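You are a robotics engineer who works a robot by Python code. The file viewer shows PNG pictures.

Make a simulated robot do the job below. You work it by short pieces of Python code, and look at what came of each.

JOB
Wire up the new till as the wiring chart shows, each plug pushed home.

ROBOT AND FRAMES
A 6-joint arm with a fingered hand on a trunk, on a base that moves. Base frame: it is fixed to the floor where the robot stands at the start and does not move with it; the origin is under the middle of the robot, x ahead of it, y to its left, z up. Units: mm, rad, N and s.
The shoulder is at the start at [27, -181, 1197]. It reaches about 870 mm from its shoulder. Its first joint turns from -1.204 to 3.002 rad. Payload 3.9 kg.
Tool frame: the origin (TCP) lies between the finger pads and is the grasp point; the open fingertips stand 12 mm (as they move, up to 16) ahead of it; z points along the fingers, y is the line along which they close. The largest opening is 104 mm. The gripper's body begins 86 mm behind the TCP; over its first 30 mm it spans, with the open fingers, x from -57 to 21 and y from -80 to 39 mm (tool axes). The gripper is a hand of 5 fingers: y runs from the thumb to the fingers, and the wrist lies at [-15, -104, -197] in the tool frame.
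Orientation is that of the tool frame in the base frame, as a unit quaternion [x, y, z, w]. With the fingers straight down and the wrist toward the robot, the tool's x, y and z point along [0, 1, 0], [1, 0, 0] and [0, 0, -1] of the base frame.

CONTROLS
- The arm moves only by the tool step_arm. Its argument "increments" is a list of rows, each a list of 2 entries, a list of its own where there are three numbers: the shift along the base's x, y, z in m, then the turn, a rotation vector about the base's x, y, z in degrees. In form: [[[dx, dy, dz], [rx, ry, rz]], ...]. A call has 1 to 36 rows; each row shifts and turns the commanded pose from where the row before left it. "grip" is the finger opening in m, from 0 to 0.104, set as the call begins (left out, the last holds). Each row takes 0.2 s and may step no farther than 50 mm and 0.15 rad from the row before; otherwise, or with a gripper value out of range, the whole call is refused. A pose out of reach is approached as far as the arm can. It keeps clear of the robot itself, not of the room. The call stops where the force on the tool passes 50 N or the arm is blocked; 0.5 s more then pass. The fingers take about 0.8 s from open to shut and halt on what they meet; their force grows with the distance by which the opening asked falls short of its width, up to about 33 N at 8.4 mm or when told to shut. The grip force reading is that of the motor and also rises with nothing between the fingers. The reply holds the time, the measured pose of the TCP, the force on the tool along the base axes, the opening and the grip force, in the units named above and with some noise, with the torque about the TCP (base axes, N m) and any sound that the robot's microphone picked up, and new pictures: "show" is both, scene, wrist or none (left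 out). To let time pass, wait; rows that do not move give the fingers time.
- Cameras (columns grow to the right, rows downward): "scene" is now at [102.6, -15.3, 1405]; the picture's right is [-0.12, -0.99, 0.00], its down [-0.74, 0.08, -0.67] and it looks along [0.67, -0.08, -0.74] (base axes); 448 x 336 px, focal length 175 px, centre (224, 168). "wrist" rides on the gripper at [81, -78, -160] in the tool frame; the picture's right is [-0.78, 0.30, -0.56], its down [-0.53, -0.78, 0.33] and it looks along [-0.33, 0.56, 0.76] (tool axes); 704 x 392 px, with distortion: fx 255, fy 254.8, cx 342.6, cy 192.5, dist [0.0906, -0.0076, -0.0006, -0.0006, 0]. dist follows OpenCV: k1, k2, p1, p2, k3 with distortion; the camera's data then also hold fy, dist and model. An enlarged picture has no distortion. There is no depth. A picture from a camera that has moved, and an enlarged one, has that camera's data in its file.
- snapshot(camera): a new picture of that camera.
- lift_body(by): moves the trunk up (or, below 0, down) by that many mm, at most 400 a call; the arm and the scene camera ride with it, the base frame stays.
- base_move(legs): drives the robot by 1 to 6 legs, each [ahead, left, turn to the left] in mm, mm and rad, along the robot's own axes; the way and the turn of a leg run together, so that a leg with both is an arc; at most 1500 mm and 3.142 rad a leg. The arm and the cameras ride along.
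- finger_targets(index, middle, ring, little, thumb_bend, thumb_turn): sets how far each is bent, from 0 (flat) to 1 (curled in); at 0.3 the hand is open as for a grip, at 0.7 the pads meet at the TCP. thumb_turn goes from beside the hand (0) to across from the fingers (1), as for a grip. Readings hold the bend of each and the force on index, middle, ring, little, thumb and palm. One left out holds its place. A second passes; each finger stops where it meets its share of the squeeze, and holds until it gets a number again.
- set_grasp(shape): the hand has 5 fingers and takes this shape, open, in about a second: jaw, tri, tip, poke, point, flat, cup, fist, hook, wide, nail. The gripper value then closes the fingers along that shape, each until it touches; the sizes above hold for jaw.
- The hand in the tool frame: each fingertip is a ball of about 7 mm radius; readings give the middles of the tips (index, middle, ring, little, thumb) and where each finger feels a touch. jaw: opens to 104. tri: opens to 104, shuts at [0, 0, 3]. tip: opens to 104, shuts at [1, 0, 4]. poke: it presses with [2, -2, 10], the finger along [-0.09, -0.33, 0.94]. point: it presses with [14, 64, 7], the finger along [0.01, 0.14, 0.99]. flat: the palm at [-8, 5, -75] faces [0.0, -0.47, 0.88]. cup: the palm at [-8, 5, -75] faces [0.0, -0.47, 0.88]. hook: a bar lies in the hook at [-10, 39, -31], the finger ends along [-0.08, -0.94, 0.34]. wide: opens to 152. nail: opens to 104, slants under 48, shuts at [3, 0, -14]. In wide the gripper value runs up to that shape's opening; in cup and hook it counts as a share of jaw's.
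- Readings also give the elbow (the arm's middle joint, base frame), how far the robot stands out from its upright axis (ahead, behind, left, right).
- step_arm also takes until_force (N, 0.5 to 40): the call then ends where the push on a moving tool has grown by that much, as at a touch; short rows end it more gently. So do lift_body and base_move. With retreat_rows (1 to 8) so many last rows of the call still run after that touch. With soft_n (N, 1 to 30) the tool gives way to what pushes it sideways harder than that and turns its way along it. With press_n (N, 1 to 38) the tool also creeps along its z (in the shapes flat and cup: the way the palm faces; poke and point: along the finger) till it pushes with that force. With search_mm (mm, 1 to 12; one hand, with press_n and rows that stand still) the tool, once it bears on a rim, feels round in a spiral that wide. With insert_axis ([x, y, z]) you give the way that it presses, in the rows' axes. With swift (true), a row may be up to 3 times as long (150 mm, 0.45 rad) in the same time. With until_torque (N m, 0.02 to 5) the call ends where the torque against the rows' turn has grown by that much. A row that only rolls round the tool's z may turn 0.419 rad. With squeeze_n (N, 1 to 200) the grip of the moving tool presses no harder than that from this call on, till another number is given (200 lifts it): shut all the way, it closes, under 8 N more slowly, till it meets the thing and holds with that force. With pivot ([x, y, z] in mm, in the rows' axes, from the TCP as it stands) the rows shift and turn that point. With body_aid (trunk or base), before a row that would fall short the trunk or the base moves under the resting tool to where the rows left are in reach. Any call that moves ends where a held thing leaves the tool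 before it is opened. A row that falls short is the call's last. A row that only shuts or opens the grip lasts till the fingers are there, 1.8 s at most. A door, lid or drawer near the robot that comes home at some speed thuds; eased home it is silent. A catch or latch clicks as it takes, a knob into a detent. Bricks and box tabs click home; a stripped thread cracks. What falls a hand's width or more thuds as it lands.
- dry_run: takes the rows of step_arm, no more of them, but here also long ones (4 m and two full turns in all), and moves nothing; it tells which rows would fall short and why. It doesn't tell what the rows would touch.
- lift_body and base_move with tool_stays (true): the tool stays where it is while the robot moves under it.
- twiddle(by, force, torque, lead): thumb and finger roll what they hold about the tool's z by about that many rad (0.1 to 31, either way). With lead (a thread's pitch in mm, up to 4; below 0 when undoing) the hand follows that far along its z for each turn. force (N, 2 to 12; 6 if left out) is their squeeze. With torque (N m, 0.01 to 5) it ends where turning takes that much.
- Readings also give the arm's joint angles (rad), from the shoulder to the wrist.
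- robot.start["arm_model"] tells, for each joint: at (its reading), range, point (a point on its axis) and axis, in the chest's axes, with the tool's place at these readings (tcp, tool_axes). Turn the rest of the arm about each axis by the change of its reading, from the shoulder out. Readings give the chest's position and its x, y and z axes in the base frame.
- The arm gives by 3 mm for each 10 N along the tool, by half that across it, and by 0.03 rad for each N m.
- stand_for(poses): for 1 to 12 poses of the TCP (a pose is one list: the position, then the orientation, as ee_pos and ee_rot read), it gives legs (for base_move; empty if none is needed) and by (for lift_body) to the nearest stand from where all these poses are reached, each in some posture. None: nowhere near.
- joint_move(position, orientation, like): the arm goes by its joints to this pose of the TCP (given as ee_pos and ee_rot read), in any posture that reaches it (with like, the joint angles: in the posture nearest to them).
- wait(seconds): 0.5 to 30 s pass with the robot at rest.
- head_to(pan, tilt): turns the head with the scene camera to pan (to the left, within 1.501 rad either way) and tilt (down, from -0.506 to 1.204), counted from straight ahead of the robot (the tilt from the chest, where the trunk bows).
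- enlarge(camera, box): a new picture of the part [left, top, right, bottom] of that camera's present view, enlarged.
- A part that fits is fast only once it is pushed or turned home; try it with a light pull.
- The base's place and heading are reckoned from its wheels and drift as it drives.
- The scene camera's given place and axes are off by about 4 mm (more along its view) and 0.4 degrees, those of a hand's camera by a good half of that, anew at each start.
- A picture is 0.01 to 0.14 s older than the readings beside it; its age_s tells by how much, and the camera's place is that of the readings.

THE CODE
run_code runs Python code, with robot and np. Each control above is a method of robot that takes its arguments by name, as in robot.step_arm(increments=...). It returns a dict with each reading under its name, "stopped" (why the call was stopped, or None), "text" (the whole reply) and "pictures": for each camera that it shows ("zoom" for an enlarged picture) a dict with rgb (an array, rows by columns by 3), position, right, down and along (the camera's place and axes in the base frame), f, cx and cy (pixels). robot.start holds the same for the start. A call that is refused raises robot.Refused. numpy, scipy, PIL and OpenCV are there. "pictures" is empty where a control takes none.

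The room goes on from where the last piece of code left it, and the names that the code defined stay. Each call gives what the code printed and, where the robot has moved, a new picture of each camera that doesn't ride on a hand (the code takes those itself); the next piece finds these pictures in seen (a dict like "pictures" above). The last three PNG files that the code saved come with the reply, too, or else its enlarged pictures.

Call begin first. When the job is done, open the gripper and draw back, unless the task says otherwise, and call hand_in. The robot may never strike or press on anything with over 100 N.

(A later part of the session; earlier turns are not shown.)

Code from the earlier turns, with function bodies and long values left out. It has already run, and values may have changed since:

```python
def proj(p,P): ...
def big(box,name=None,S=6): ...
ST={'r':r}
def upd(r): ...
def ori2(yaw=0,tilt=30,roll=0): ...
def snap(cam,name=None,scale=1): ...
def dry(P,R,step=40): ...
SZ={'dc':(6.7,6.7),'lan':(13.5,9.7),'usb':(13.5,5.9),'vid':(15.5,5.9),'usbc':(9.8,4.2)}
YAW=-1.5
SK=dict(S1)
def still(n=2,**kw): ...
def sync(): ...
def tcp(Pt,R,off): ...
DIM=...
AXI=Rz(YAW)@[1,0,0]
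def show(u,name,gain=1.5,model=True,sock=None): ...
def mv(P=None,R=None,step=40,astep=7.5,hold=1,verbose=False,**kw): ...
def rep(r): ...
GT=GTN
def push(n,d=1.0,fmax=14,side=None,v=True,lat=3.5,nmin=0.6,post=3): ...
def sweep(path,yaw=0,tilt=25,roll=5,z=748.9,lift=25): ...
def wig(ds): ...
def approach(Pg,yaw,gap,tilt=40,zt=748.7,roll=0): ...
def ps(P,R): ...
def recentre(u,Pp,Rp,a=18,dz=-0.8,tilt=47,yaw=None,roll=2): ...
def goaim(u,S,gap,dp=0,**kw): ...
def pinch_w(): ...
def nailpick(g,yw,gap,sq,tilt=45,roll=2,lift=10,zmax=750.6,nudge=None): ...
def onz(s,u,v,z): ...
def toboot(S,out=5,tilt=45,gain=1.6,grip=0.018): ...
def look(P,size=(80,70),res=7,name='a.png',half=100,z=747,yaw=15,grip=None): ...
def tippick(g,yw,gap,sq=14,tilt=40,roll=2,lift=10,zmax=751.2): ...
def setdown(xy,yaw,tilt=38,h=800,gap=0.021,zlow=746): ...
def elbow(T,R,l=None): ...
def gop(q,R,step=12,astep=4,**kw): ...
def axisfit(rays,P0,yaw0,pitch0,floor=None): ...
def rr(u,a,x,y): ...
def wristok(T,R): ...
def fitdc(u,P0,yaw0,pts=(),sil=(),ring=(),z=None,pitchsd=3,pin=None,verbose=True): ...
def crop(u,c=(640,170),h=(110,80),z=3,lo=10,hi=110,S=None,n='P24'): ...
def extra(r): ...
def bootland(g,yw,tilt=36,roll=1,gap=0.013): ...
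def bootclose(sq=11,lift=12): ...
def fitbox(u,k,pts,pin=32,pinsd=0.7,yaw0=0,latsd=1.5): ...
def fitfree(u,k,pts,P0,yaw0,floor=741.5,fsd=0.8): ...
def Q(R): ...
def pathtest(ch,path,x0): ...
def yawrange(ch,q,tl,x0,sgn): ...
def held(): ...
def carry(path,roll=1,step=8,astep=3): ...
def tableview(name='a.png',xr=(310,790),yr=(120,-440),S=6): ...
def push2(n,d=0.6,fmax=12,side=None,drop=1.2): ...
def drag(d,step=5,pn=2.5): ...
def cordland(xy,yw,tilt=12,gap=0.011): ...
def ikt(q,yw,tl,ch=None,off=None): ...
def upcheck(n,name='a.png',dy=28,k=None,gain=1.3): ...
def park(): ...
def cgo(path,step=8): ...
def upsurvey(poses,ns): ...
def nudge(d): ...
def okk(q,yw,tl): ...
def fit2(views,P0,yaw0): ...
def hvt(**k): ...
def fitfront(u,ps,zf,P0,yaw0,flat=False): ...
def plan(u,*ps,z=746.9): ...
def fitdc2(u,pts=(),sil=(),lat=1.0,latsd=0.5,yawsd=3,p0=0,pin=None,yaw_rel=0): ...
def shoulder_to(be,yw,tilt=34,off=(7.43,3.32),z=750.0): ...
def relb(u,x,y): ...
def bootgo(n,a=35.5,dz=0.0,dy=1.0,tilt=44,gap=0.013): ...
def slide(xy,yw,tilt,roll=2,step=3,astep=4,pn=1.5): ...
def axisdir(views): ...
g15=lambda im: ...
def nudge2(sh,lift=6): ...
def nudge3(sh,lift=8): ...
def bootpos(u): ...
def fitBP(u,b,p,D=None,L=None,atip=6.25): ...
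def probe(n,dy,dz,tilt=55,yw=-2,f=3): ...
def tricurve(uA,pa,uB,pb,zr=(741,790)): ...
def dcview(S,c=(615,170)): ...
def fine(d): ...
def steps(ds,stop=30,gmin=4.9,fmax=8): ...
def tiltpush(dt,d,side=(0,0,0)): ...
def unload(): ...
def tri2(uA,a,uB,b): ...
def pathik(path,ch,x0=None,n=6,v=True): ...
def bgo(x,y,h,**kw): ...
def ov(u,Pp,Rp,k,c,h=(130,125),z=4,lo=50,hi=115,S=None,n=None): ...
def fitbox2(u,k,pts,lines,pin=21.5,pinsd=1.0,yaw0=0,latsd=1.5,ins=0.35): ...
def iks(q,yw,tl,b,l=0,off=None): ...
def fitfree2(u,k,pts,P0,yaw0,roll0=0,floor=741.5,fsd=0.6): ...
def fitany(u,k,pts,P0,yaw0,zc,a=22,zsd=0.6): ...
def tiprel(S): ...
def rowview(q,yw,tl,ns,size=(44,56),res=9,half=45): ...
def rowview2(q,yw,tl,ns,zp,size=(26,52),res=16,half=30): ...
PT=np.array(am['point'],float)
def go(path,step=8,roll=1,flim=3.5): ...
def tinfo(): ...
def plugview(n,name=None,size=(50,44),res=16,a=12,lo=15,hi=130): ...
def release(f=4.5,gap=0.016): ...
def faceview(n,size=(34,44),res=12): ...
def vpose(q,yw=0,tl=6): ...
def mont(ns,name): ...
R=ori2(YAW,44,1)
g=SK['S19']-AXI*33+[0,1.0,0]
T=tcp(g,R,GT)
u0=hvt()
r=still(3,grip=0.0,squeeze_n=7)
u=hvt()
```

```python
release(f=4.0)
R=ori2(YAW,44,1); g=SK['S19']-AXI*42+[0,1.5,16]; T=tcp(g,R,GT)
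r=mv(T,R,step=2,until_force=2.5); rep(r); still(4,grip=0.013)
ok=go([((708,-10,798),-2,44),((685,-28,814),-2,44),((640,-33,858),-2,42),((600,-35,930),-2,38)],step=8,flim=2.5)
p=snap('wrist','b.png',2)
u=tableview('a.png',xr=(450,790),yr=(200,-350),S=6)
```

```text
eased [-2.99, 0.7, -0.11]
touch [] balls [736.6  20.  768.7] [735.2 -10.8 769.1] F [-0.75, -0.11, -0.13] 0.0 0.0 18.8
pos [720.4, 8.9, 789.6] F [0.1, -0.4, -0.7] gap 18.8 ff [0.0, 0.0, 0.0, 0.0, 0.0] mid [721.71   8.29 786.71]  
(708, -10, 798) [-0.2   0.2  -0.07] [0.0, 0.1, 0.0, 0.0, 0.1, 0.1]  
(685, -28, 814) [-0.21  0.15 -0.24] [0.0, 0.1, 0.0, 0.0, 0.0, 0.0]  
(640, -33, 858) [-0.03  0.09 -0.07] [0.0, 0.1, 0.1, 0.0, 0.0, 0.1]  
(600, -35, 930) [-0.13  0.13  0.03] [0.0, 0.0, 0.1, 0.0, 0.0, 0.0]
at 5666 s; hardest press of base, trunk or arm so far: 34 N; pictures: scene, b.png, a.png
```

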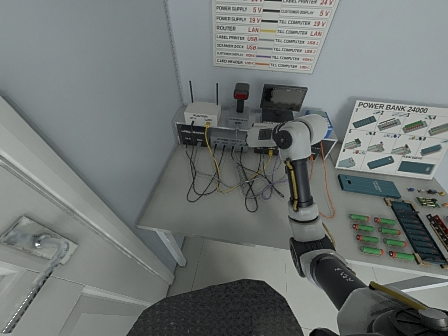

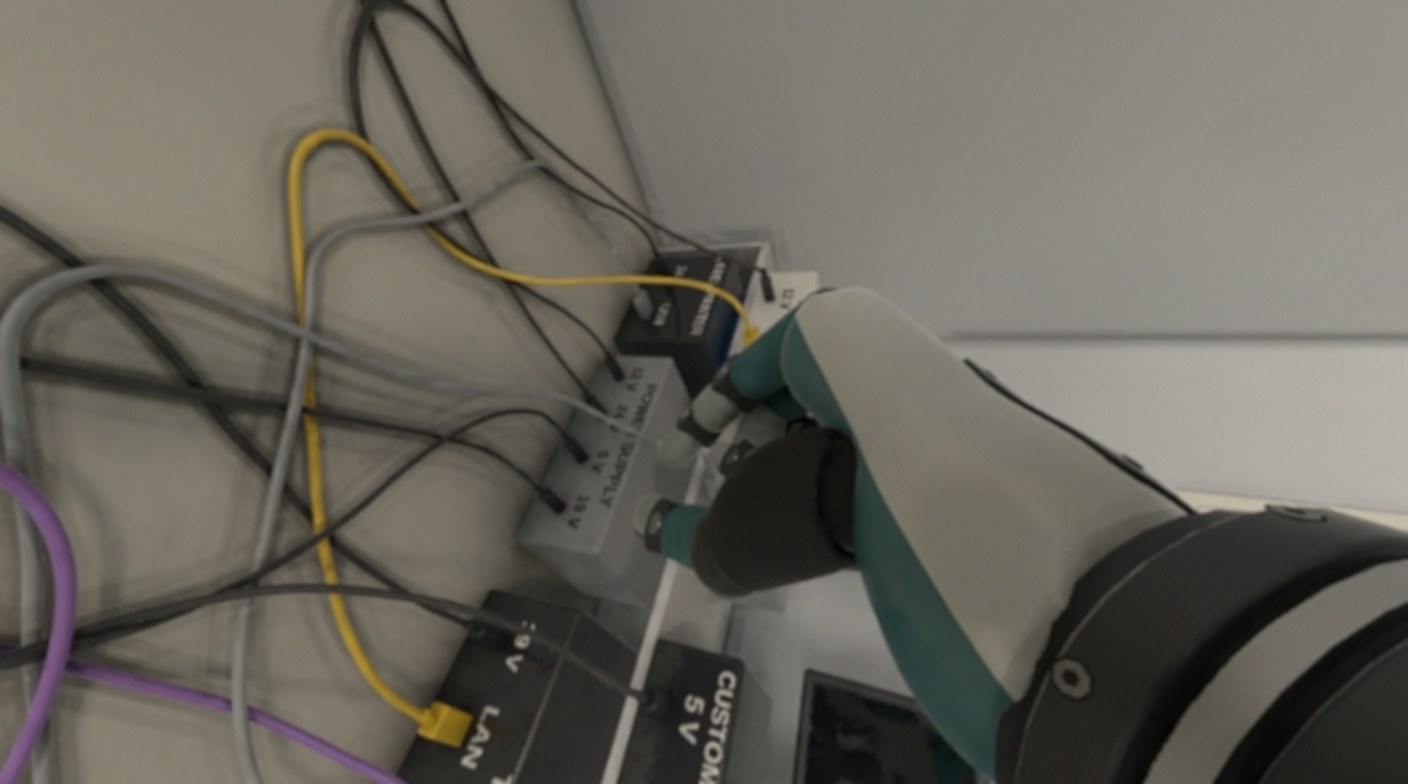

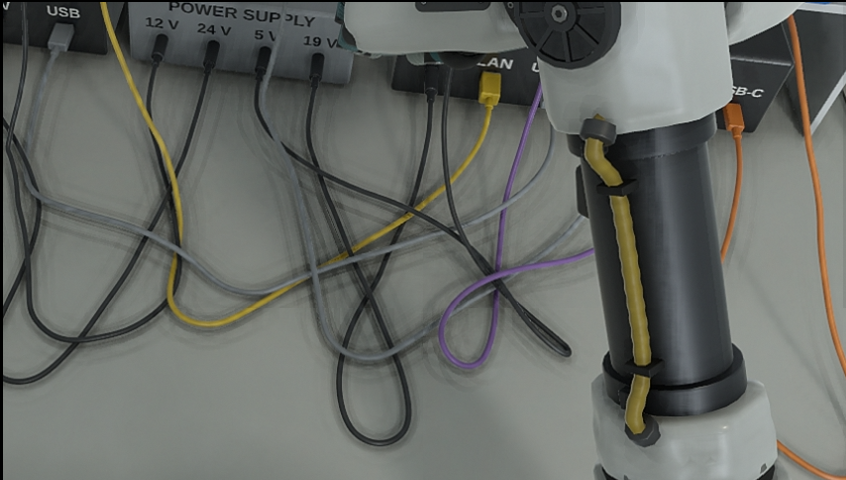

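```python
print(SZ); 
print(PT if 'PT' in globals() else '')
for tl in (40,45,50,55):
    R=ori2(YAW,tl,1); g=SK['TLAN']-AXI*30; T=tcp(g,R,GT)
    print(tl,dry(T,R)[:40],elbow(T,R),wristok(T,R),'cam',(T+R@[81,-78,-160]).round(),'DVID boot',(R.T@(SK['DVID']-AXI*42-T)).round(),'D5 boot',(R.T@(SK['D5']-AXI*37-T)).round())
```

```text
{'dc': (6.4, 6.4), 'lan': (12.8, 9.1), 'usb': (12.9, 5.5), 'vid': (14.9, 5.5), 'usbc': (9.3, 3.8)}
[[  40.3 -106.8    1.5]
 [  40.3 -176.5    1.8]
 [   8.8 -267.6   25.6]
 [ -46.8 -480.   105.2]
 [  15.1 -475.7  185.4]
 [ 167.4 -470.5  337.3]
 [ 203.3 -470.8  295.6]]
40 every row is in reach (1.23, 917) (np.True_, array([ 610., -237.,  932.]), 148) cam [ 561. -208.  842.] DVID boot [ -69.  -32. -101.] D5 boot [-72.  39. -96.]
45 every row is in reach (1.29, 907) (np.True_, array([ 596., -236.,  921.]), 162) cam [ 555. -207.  827.] DVID boot [-77. -32. -94.] D5 boot [-80.  39. -89.]
50 every row is in reach (1.34, 899) (np.True_, array([ 583., -236.,  909.]), 175) cam [ 551. -207.  812.] DVID boot [-86. -32. -87.] D5 boot [-88.  39. -82.]
55 every row is in reach (1.37, 892) (np.True_, array([ 572., -235.,  896.]), 186) cam [ 548. -206.  796.] DVID boot [-93. -32. -79.] D5 boot [-95.  39. -74.]
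at 5666 s; hardest press of base, trunk or arm so far: 34 N; pictures: scene
```

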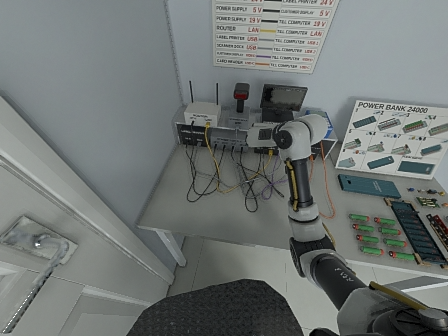

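```python
print(DIM)
ok=go([((630,-125,930),-2,46),((675,-128,885),-2,48),((685,-130,850),-2,48)],step=8,flim=2.0)
p=snap('wrist','b.png',2)
def sceneview(P,name='a.png',l=45,r_=45,t=25,b=55):
    s=snap('scene'); c=proj(s,[P])[0]; return big([int(c[0]-l),int(c[1]-t),int(c[0]+r_),int(c[1]+b)],name,7)
u=sceneview(SK['DVID']-AXI*30)
```

```text
{'dc': {'L': 26, 'w': 10.8, 'h': 10.8, 'tl': 9, 'tw': 5.5, 'th': 5.5}, 'vid': {'L': 26, 'w': 20.5, 'h': 11, 'tl': 9, 'tw': 14, 'th': 4.5}, 'lan': {'L': 26, 'w': 14.5, 'h': 13, 'tl': 12, 'tw': 11.7, 'th': 8}, 'usb': {'L': 26, 'w': 15.2, 'h': 8.8, 'tl': 9, 'tw': 12, 'th': 4.5}, 'usbc': {'L': 24.5, 'w': 12, 'h': 7, 'tl': 7, 'tw': 8.4, 'th': 2.6}}
(630, -125, 930) [0.22 0.24 0.11] [0.1, 0.0, 0.0, 0.1, 0.0, 0.0]  
(675, -128, 885) [-0.12 -0.15  0.12] [0.0, 0.0, 0.0, 0.0, 0.0, 0.0]  
(685, -130, 850) [ 0.17 -0.12 -0.11] [0.0, 0.1, 0.0, 0.0, 0.0, 0.0]
at 5674 s; hardest press of base, trunk or arm so far: 34 N; pictures: scene, b.png, a.png
```

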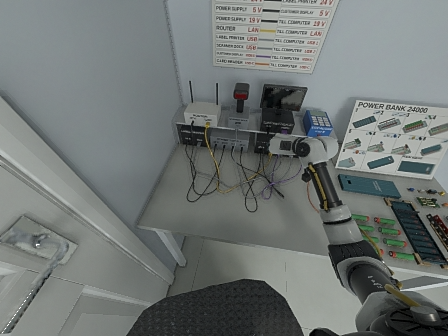

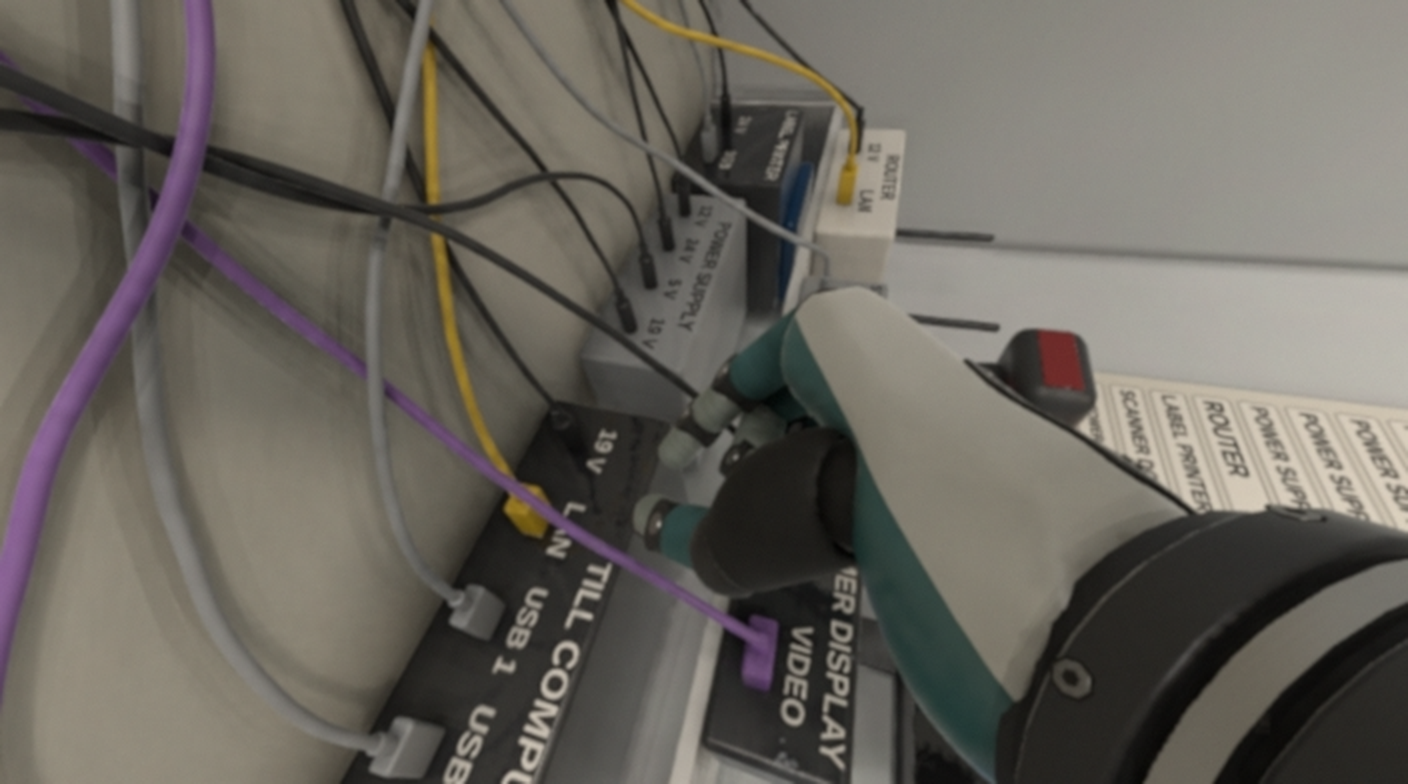

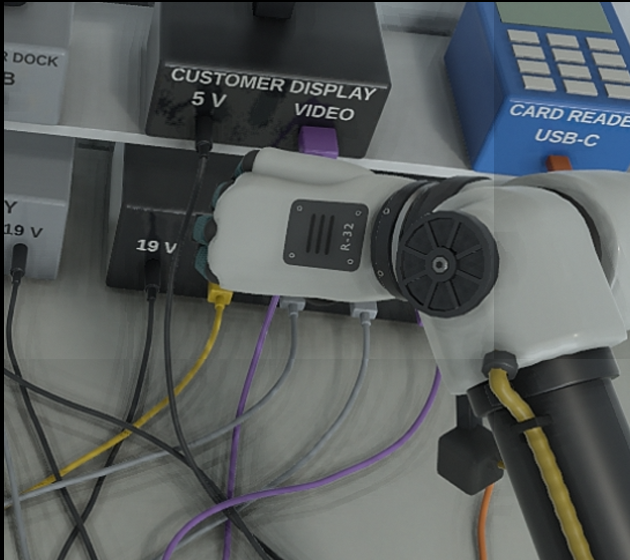

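```python
ok=go([((693,-131,830),-2,47),((702,-132,812),-2,46),((710,-133,798),-2,46)],step=5,flim=2.0)
p=snap('wrist','b.png',2)
u=sceneview(SK['DVID']-AXI*30,b=75)
```

```text
(693, -131, 830) [ 0.44 -0.11 -0.51] [0.0, 0.0, 0.0, 0.0, 0.0, 0.0]  
(702, -132, 812) [-0.11 -0.26  0.1 ] [0.0, 0.0, 0.1, 0.0, 0.0, 0.0]  
(710, -133, 798) [ 0.04 -0.11 -0.14] [0.0, 0.1, 0.0, 0.1, 0.0, 0.0]
at 5678 s; hardest press of base, trunk or arm so far: 34 N; pictures: scene, b.png, a.png
```

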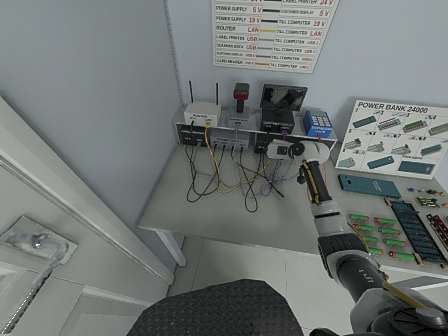

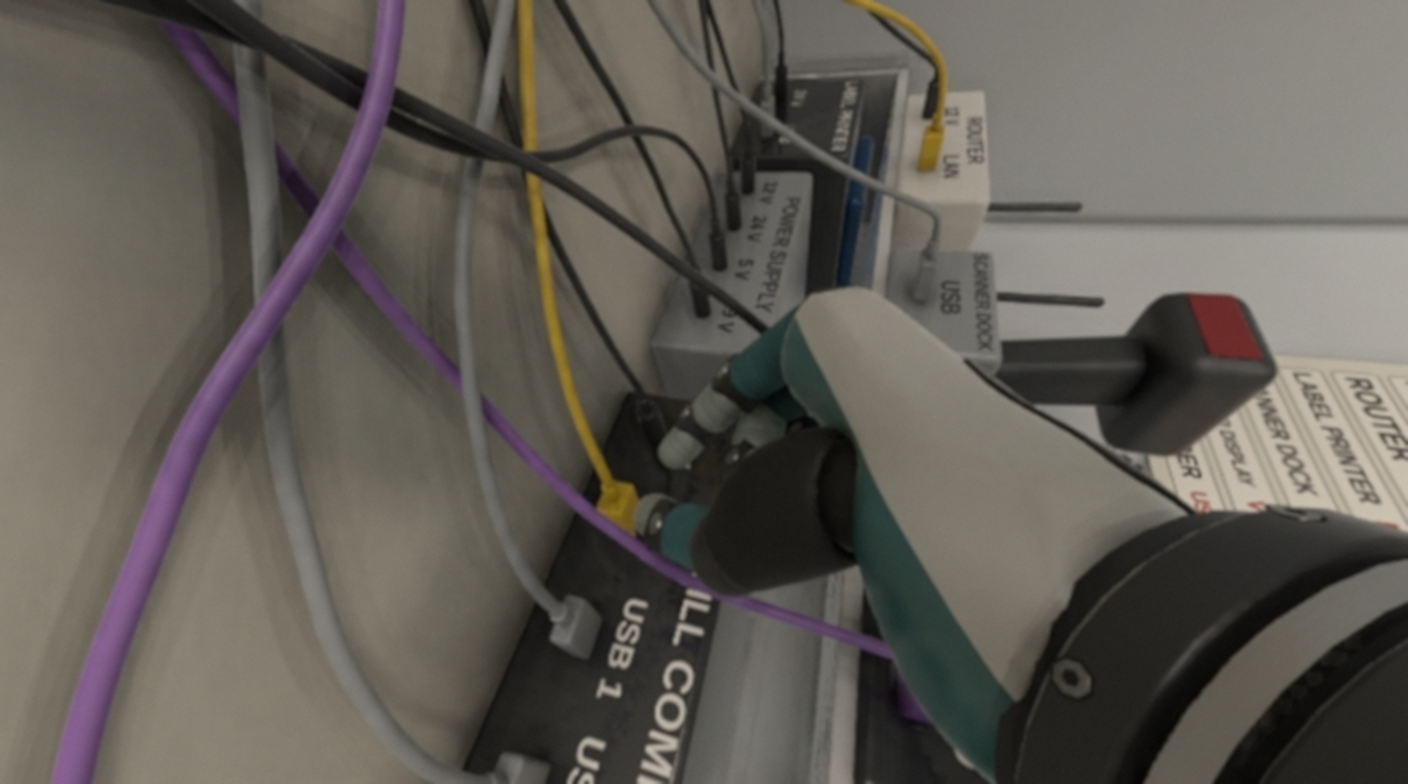

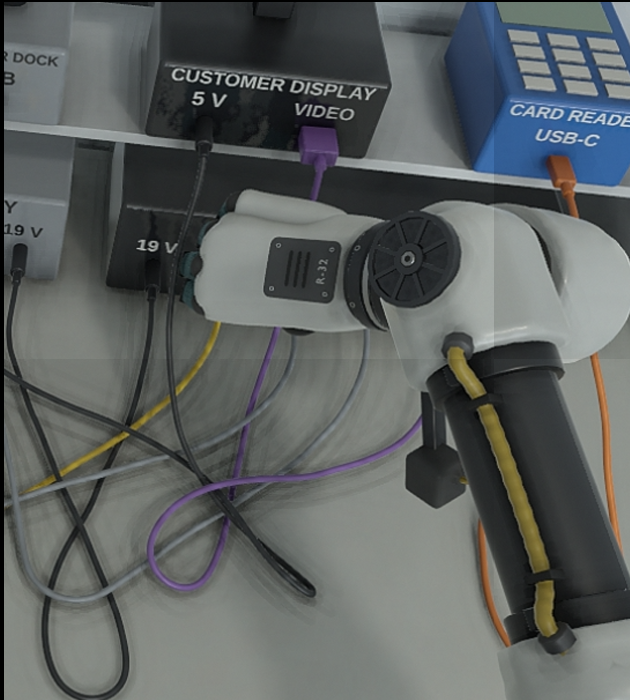

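```python
R=ori2(YAW,46,1); g=SK['TLAN']-AXI*35+[0,1.2,-1.5]; T=tcp(g,R,GT); print(g)
r=mv(T+[-3,0,15],R,step=4); r=still(3); rep(r)
u0=hvt(); show(u0,'b.png',model=False,gain=1.8,sock='TLAN')
if np.linalg.norm(r['mean force'])<2:
    sync(); r=mv(T,R,step=2,until_force=2); r=still(3); rep(r)
u=hvt(); show(u,'a.png',model=False,gain=1.8,sock='TLAN'); p=snap('wrist','c.png',2)
```

```text
[ 725.54 -133.7   768.76]
pos [720.9, -132.5, 787.9] F [0.24, 0.18, 0.11] gap 10.0 ff [0.0, 0.0, 0.1, 0.0, 0.0] mid [ 722.78 -132.57  784.46]  
pos [723.5, -133.4, 770.3] F [0.05, 0.17, -0.07] gap 10.0 ff [0.1, 0.0, 0.0, 0.0, 0.0] mid [ 725.42 -133.47  766.88]
at 5685 s; hardest press of base, trunk or arm so far: 34 N; pictures: scene, b.png, a.png, c.png
```

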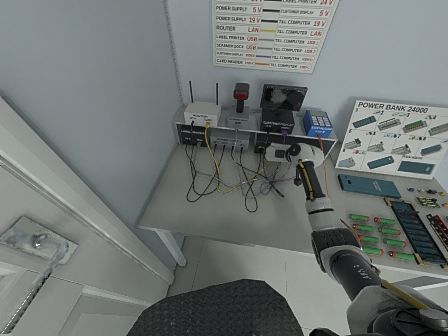

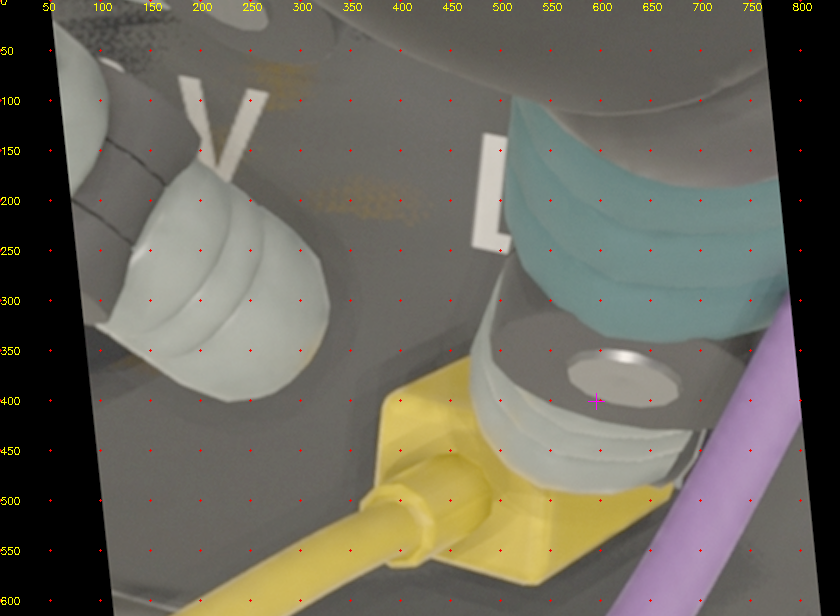

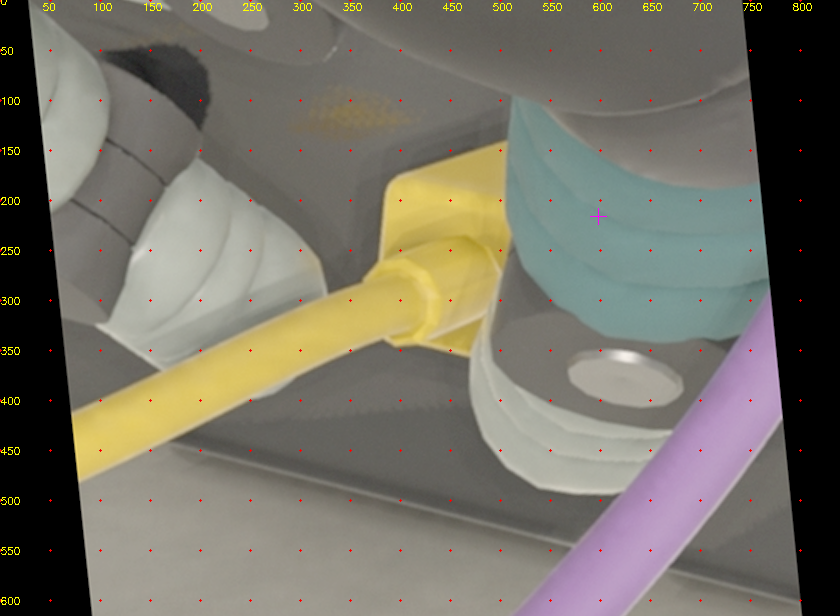

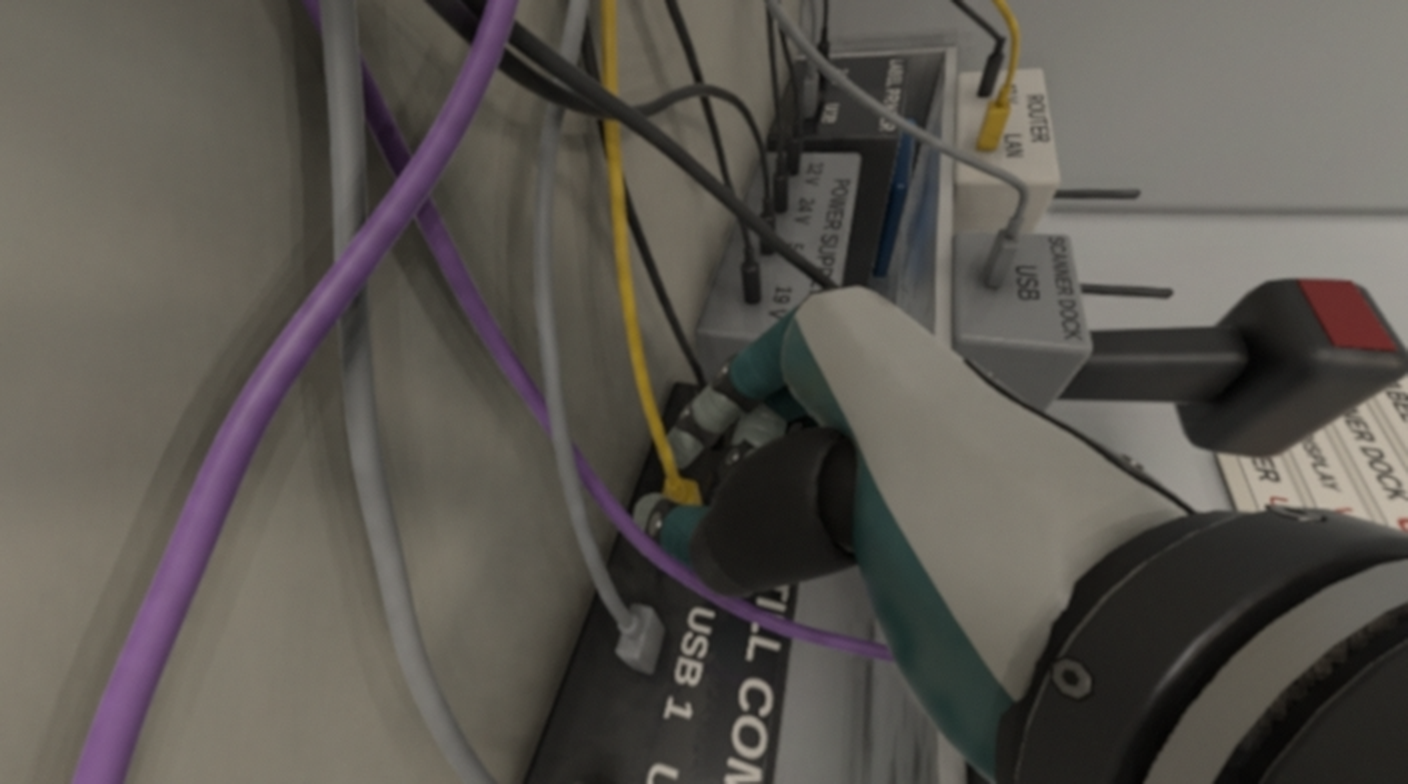

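```python
fine([0.8,0.3,1.8]); fine([0.8,0.3,1.8]); print(pinch_w())
r=still(8,grip=0.0,squeeze_n=5); tinfo()
u=hvt(); show(u,'a.png',model=False,gain=1.8,sock='TLAN')
```

```text
F [0.07, 0.09, 0.04] [0.1, 0.0, 0.1, 0.0, 0.0] 10.0 
F [0.31, 0.22, -0.05] [0.0, 0.0, 0.1, 0.1, 0.1] 10.0 
[ 725.82 -131.97  769.78]
touch [(0, [725.9, -129.5, 769.4], [0.3, -5.9, 1.5]), (4, [727.2, -136.9, 770.4], [0.9, 4.0, -0.4])] balls [ 725.6 -123.6  767.9] [ 726.3 -140.9  770.8] F [-0.77, -0.15, 0.33] 4.7 5.7 0.0
at 5689 s; hardest press of base, trunk or arm so far: 34 N; pictures: scene, a.png
```

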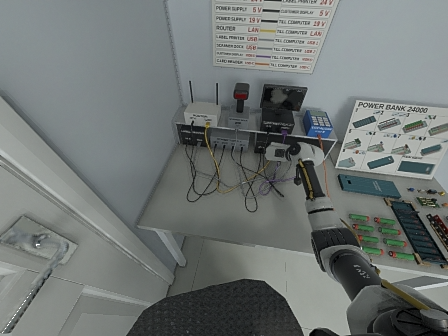

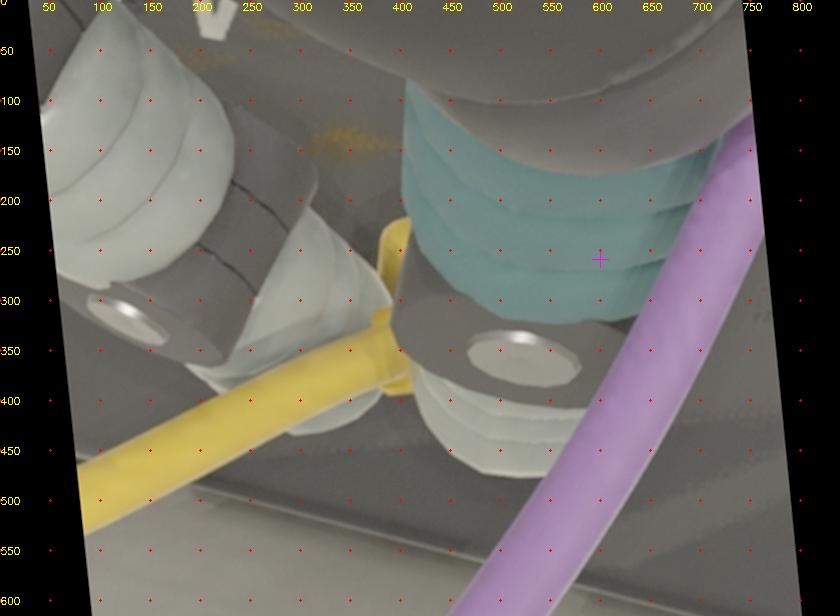

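```python
fine([0.5,-0.9,0.3]); fine([0.5,-0.8,0.3])
r=still(3,grip=0.0,squeeze_n=6); tinfo()
for k in range(20):
    F=np.array(ST['r']['mean force']); side=np.clip([0,0.25*(F[1]-0.4),0.3*F[2]],-0.4,0.4)
    s=push(1,d=0.8,fmax=16,side=side); F=np.array(ST['r']['mean force'])
    if s or -F[0]>13 or np.hypot(F[1],F[2])>2.8 or not held(): break
tinfo(); print(ST['r']['wrist_torque'])
u=hvt(); show(u,'a.png',model=False,gain=1.8,sock='TLAN')
```

```text
F [-2.82, 0.0, 0.09] [7.2, 0.0, 0.1, 0.0, 7.7] 0.0 
F [-2.64, 0.73, -0.29] [8.6, 0.0, 0.0, 0.0, 7.9] 0.0 
touch [(0, [726.8, -133.3, 771.4], [0.7, -4.5, 0.4]), (4, [726.5, -140.5, 769.5], [-0.8, 4.4, -1.9])] balls [ 726.  -128.8  770.9] [ 727.3 -144.9  771.4] F [-3.29, 1.06, 0.0] 10.0 9.2 0.0
1: x725 F(-5.4 1.2 -0.0) N10/10
1: x724 F(-6.2 0.9 0.0) N10/10
1: x726 F(-7.3 0.8 0.2) N11/11
1: x726 F(-8.2 0.9 0.8) N11/11
1: x726 F(-9.8 0.3 0.7) N11/12
1: x726 F(-10.2 0.3 0.5) N11/12
1: x728 F(-11.2 0.6 0.4) N12/12
1: x728 F(-12.3 0.4 0.7) N12/13
1: x728 F(-13.6 1.0 1.2) N13/13
touch [(0, [729.3, -132.4, 768.5], [0.1, -3.7, -1.5]), (4, [729.7, -139.6, 769.5], [0.6, 4.9, -0.3])] balls [ 729.2 -128.8  770.1] [ 729.1 -144.5  769.8] F [-13.58, 0.99, 1.19] 12.7 13.4 0.0
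[-0.01, 0.05, -0.08]
at 5701 s; hardest press of base, trunk or arm so far: 34 N; pictures: scene, a.png
```

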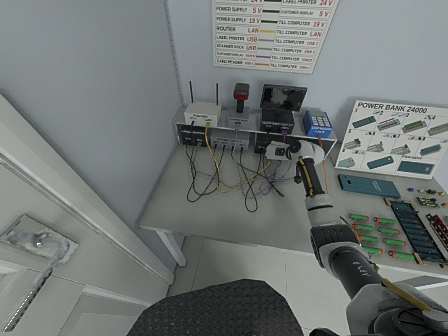

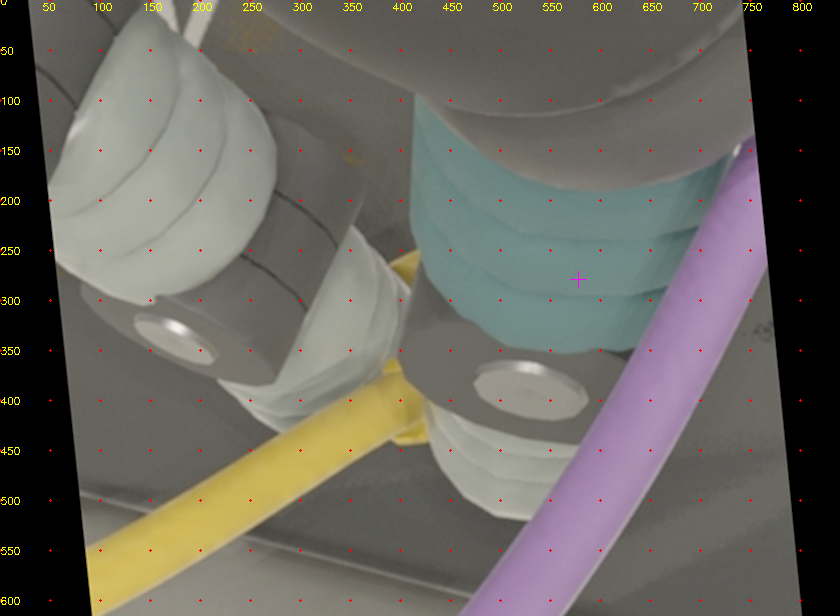

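```python
release(f=4.5,gap=0.014)
R=ori2(YAW,46,1); g=SK['TLAN']-AXI*40+[0,1.5,16]; T=tcp(g,R,GT)
r=mv(T,R,step=2,until_force=2.5); rep(r)
ok=go([((710,-133,799),-2,46),((702,-132,813),-2,46),((693,-131,831),-2,47),((685,-130,851),-2,48),((675,-128,886),-2,48),((630,-125,935),-2,44)],step=6,flim=2.0)
p=snap('wrist','b.png',2)
```

```text
eased [-3.72, 1.53, 0.22]
touch [] balls [ 731.5 -120.5  772.1] [ 730.1 -149.6  772.1] F [-1.14, 0.3, -0.18] 0.1 0.0 17.2
pos [718.2, -133.9, 787.5] F [0.1, -0.5, -0.1] gap 17.2 ff [0.1, 0.0, 0.1, 0.0, 0.0] mid [ 720.57 -134.45  785.29]  
(710, -133, 799) [-0.14  0.14  0.14] [0.0, 0.0, 0.1, 0.0, 0.1, 0.1]  
(702, -132, 813) [0.22 0.1  0.04] [0.0, 0.1, 0.0, 0.1, 0.1, 0.0]  
(693, -131, 831) [ 0.05  0.49 -0.01] [0.0, 0.0, 0.1, 0.0, 0.0, 0.0]  
(685, -130, 851) [-0.01  0.25 -0.15] [0.0, 0.0, 0.0, 0.0, 0.0, 0.0]  
(675, -128, 886) [ 0.22 -0.12 -0.4 ] [0.0, 0.0, 0.0, 0.0, 0.0, 0.0]  
(630, -125, 935) [ 0.03 -0.36 -0.15] [0.0, 0.0, 0.0, 0.1, 0.1, 0.0]
at 5719 s; hardest press of base, trunk or arm so far: 34 N; pictures: scene, b.png
```

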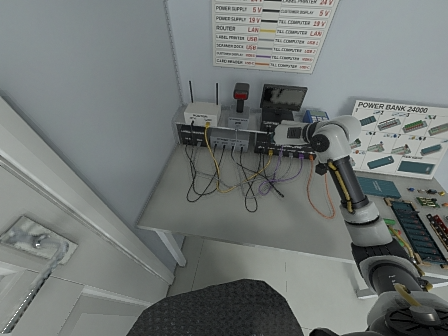

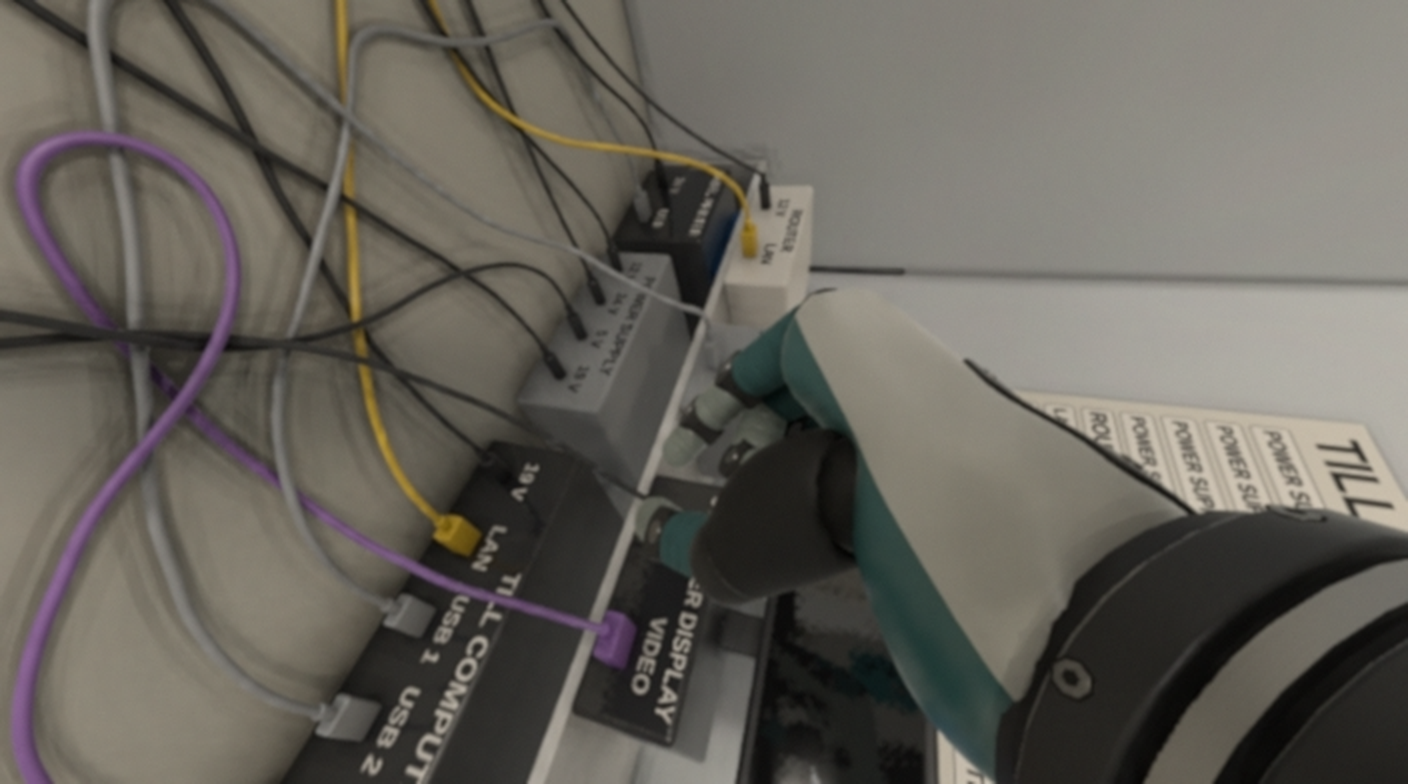

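```python
r=upd(robot.lift_body(by=45,tool_stays=True)); sync(); print(r['stopped'],r['chest position'])
vpose((650,-120,968),0,20)
if vpose((682,-120,965)):
    for n in ['DVID','TUSB1']: faceview(n)
if vpose((686,-58,965)):
    for n in ['D5','T19','TLAN']: faceview(n)
if vpose((688,60,965)):
    for n in ['S19']: faceview(n)
if vpose((690,100,965)):
    for n in ['SUSB','S5']: faceview(n)
mont(['T19','TLAN','TUSB1','DVID'],'a.png'); mont(['SUSB','S5','S19','D5'],'b.png')
```

```text
None [-26.9, 3.9, 1198.6]
(650, -120, 968) [0.18, 0.2, -0.01] 
(682, -120, 965) [0.04, -0.04, 0.26] 
DVID theta 37.4 dy -38
TUSB1 theta 26.5 dy -24
(686, -58, 965) [0.15, 0.01, -0.14] 
D5 theta 37.1 dy -46
T19 theta 26.2 dy -56
TLAN theta 26.2 dy -9
(688, 60, 965) [-0.03, 0.08, 0.05] 
S19 theta 26.5 dy -31
(690, 100, 965) [0.28, -0.08, 0.14] 
SUSB theta 37.3 dy -24
S5 theta 26.4 dy -37
at 5730 s; hardest press of base, trunk or arm so far: 34 N; pictures: scene, a.png, b.png
```

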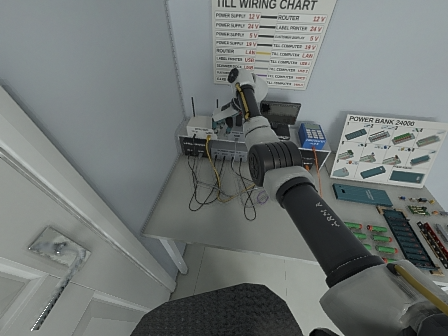

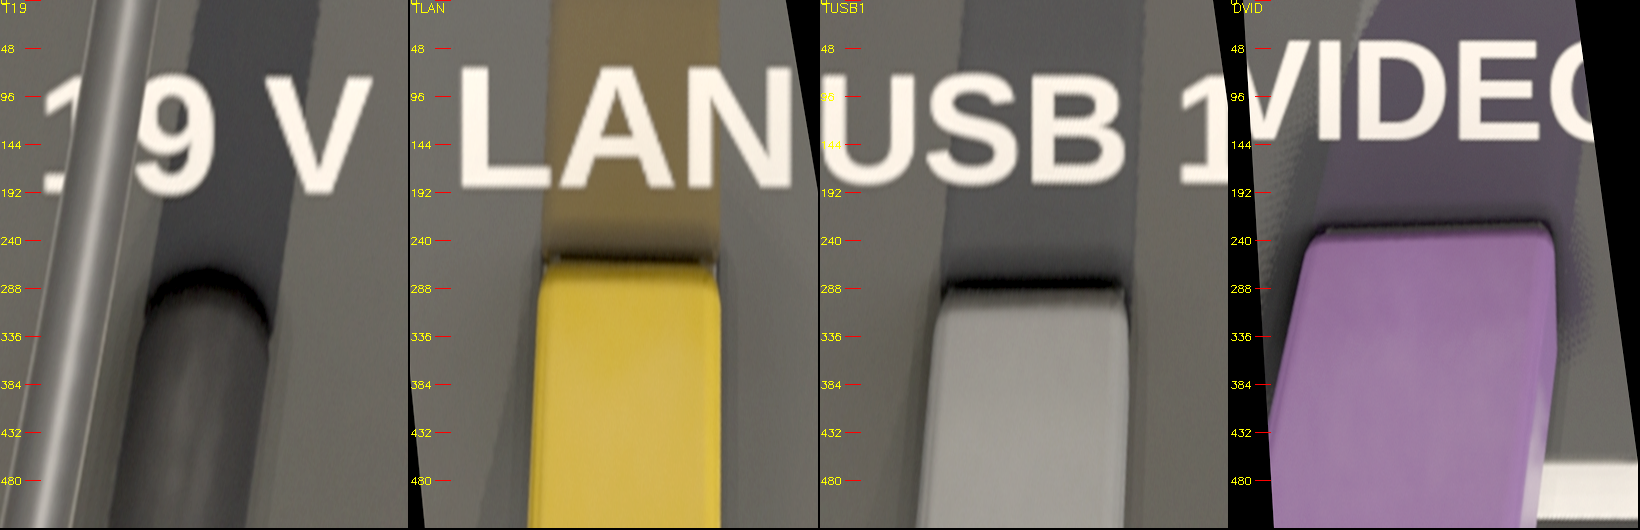

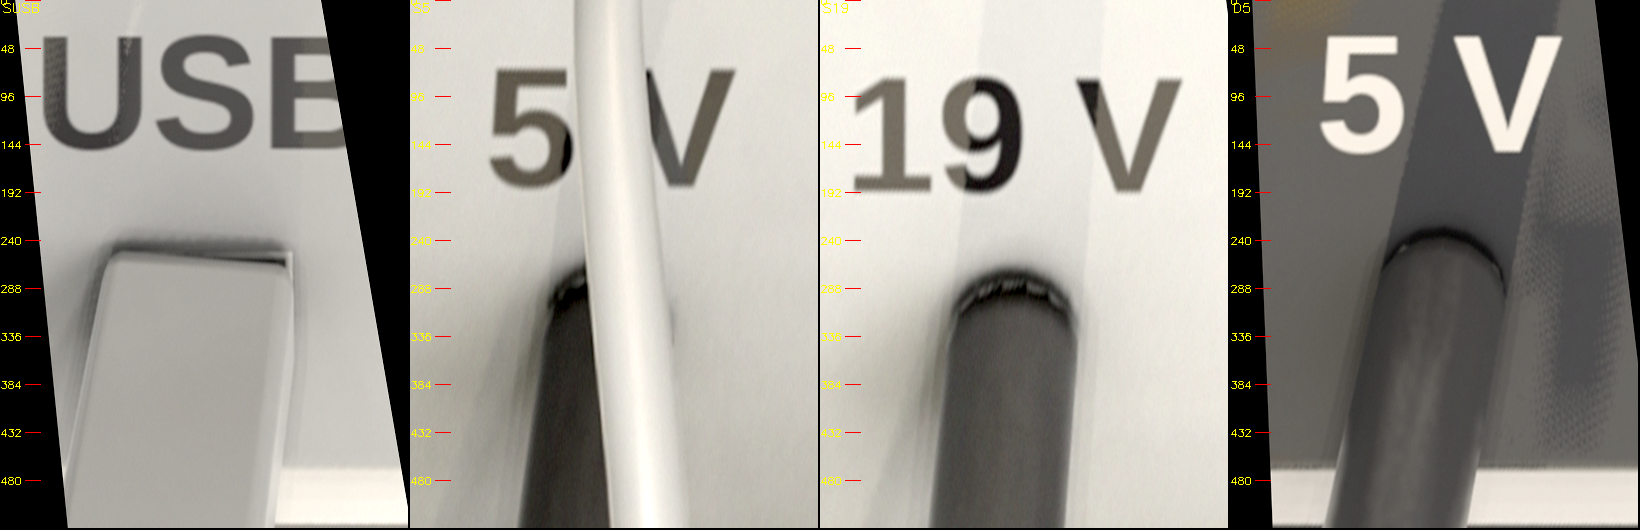

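```python
R=ori2(YAW,44,1); g=SK['SUSB']-AXI*35+[0,2.8,-1.0]; T=tcp(g,R,GT); print(g,dry(T+[-20,0,45],R)[:60],wristok(T,R),elbow(T,R))
vpose((670,60,962),-2,30)
r=mv(T+[-20,0,45],R,step=15,astep=5,grip=0.013); r=mv(T+[-2,0,15],R,step=6); r=mv(T+[-2,0,15],R); rep(r)
u0=hvt(); show(u0,'b.png',model=False,gain=1.5,sock='SUSB')
r=mv(T,R,step=2,until_force=2); r=still(3); rep(r)
u=hvt(); show(u,'a.png',model=False,gain=1.5,sock='SUSB')
```

```text
[730.79  39.42 892.44] every row is in reach (np.True_, array([ 599.,  -62., 1045.]), 197) (1.32, 964)
(670, 60, 962) [0.1, 0.15, -0.19] 
pos [726.9, 40.6, 909.6] F [-0.1, -1.1, -0.8] gap 13.8 ff [0.0, 0.0, 0.0, 0.0, 0.0] mid [728.33  39.5  906.41]  
pos [727.7, 42.2, 894.7] F [-0.06, 0.19, 0.05] gap 13.8 ff [0.0, 0.1, 0.0, 0.0, 0.0] mid [729.13  41.1  891.51]
at 5739 s; hardest press of base, trunk or arm so far: 34 N; pictures: scene, b.png, a.png
```

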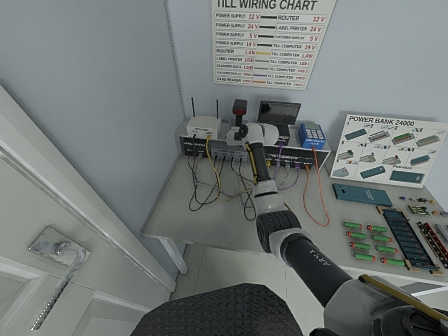

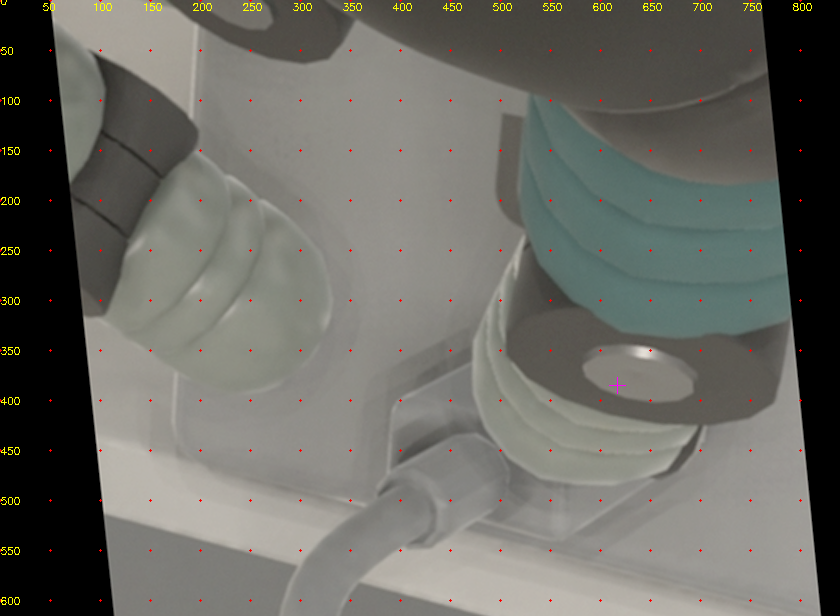

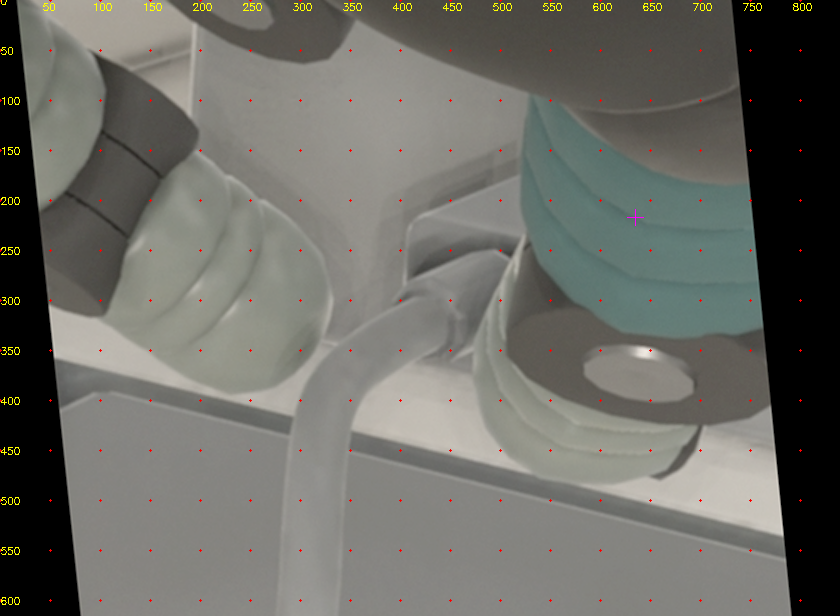

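```python
fine([1.2,-0.6,0.8]); fine([1.2,-0.6,0.7]); print(pinch_w())
r=still(8,grip=0.0,squeeze_n=5); tinfo()
u=hvt(); show(u,'a.png',model=False,gain=1.5,sock='SUSB')
```

```text
F [0.03, 0.11, 0.52] [0.0, 0.0, 0.0, 0.0, 0.1] 13.8 
F [0.1, 0.08, -0.07] [0.0, 0.0, 0.0, 0.0, 0.1] 13.8 
[731.74  38.29 894.52]
touch [(0, [732.6, 42.2, 894.2], [-0.7, -5.1, 0.9]), (4, [732.5, 34.7, 894.6], [0.7, 3.8, -0.1])] balls [733.2  47.3 893.3] [731.8  30.9 894.7] F [0.15, -0.1, 0.01] 4.2 4.4 2.9
at 5744 s; hardest press of base, trunk or arm so far: 34 N; pictures: scene, a.png
```

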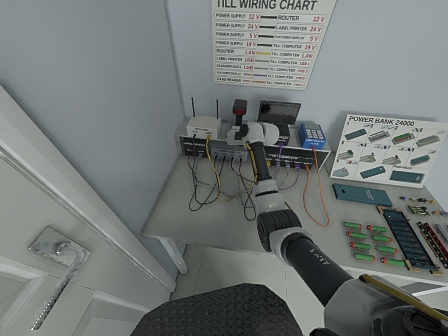

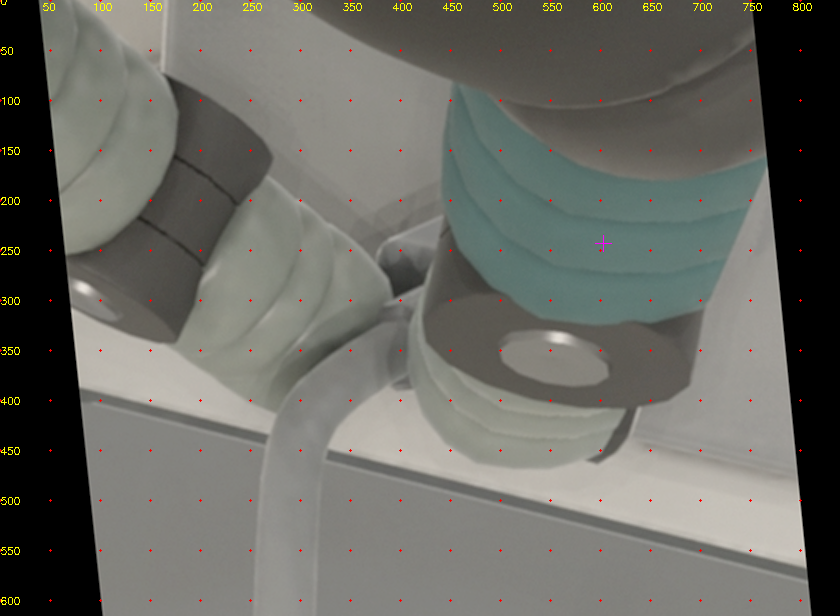

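```python
fine([0.5,-0.8,0.0]); fine([0.5,-0.7,0.0])
r=still(3,grip=0.0,squeeze_n=6); tinfo()
for k in range(20):
    F=np.array(ST['r']['mean force']); side=np.clip([0,0.25*F[1],0.3*F[2]],-0.4,0.4)
    s=push(1,d=0.8,fmax=16,side=side); F=np.array(ST['r']['mean force'])
    if s or -F[0]>11.5 or np.hypot(F[1],F[2])>2.8 or not held(): break
tinfo(); print(ST['r']['wrist_torque'])
u=hvt(); show(u,'a.png',model=False,gain=1.5,sock='SUSB')
```

```text
F [-0.28, 0.06, 0.49] [4.3, 0.1, 0.0, 0.0, 4.2] 2.9 
F [-0.78, 0.16, -0.16] [4.4, 0.0, 0.0, 0.0, 4.2] 2.9 
touch [(0, [732.6, 43.6, 892.0], [-0.6, -4.3, -0.5]), (4, [733.1, 37.7, 891.8], [0.4, 6.3, -1.1])] balls [733.2  47.9 892.5] [732.7  31.4 892.9] F [-0.77, -0.04, 0.14] 5.4 4.9 2.1
1: x732 F(-2.1 -0.1 -0.1) N5/5
1: x732 F(-3.6 0.3 -0.5) N6/5
1: x732 F(-5.0 -0.1 0.1) N6/6
1: x732 F(-6.1 0.2 -0.2) N6/6
1: x732 F(-7.6 -0.1 0.5) N6/7
1: x733 F(-7.8 0.0 -0.0) N6/7
1: x733 F(-8.5 -0.4 0.4) N6/8
1: x734 F(-10.0 -0.8 1.0) N7/9
1: x734 F(-12.3 0.2 0.3) N10/8
touch [(0, [737.6, 44.3, 892.1], [1.6, -3.0, 0.5]), (4, [735.8, 35.1, 891.1], [2.0, 5.0, -0.7])] balls [736.   47.3 891.6] [733.8  30.1 891.8] F [-12.3, 0.17, 0.28] 9.8 8.5 2.7
[0.0, 0.05, 0.05]
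at 5756 s; hardest press of base, trunk or arm so far: 34 N; pictures: scene, a.png
```

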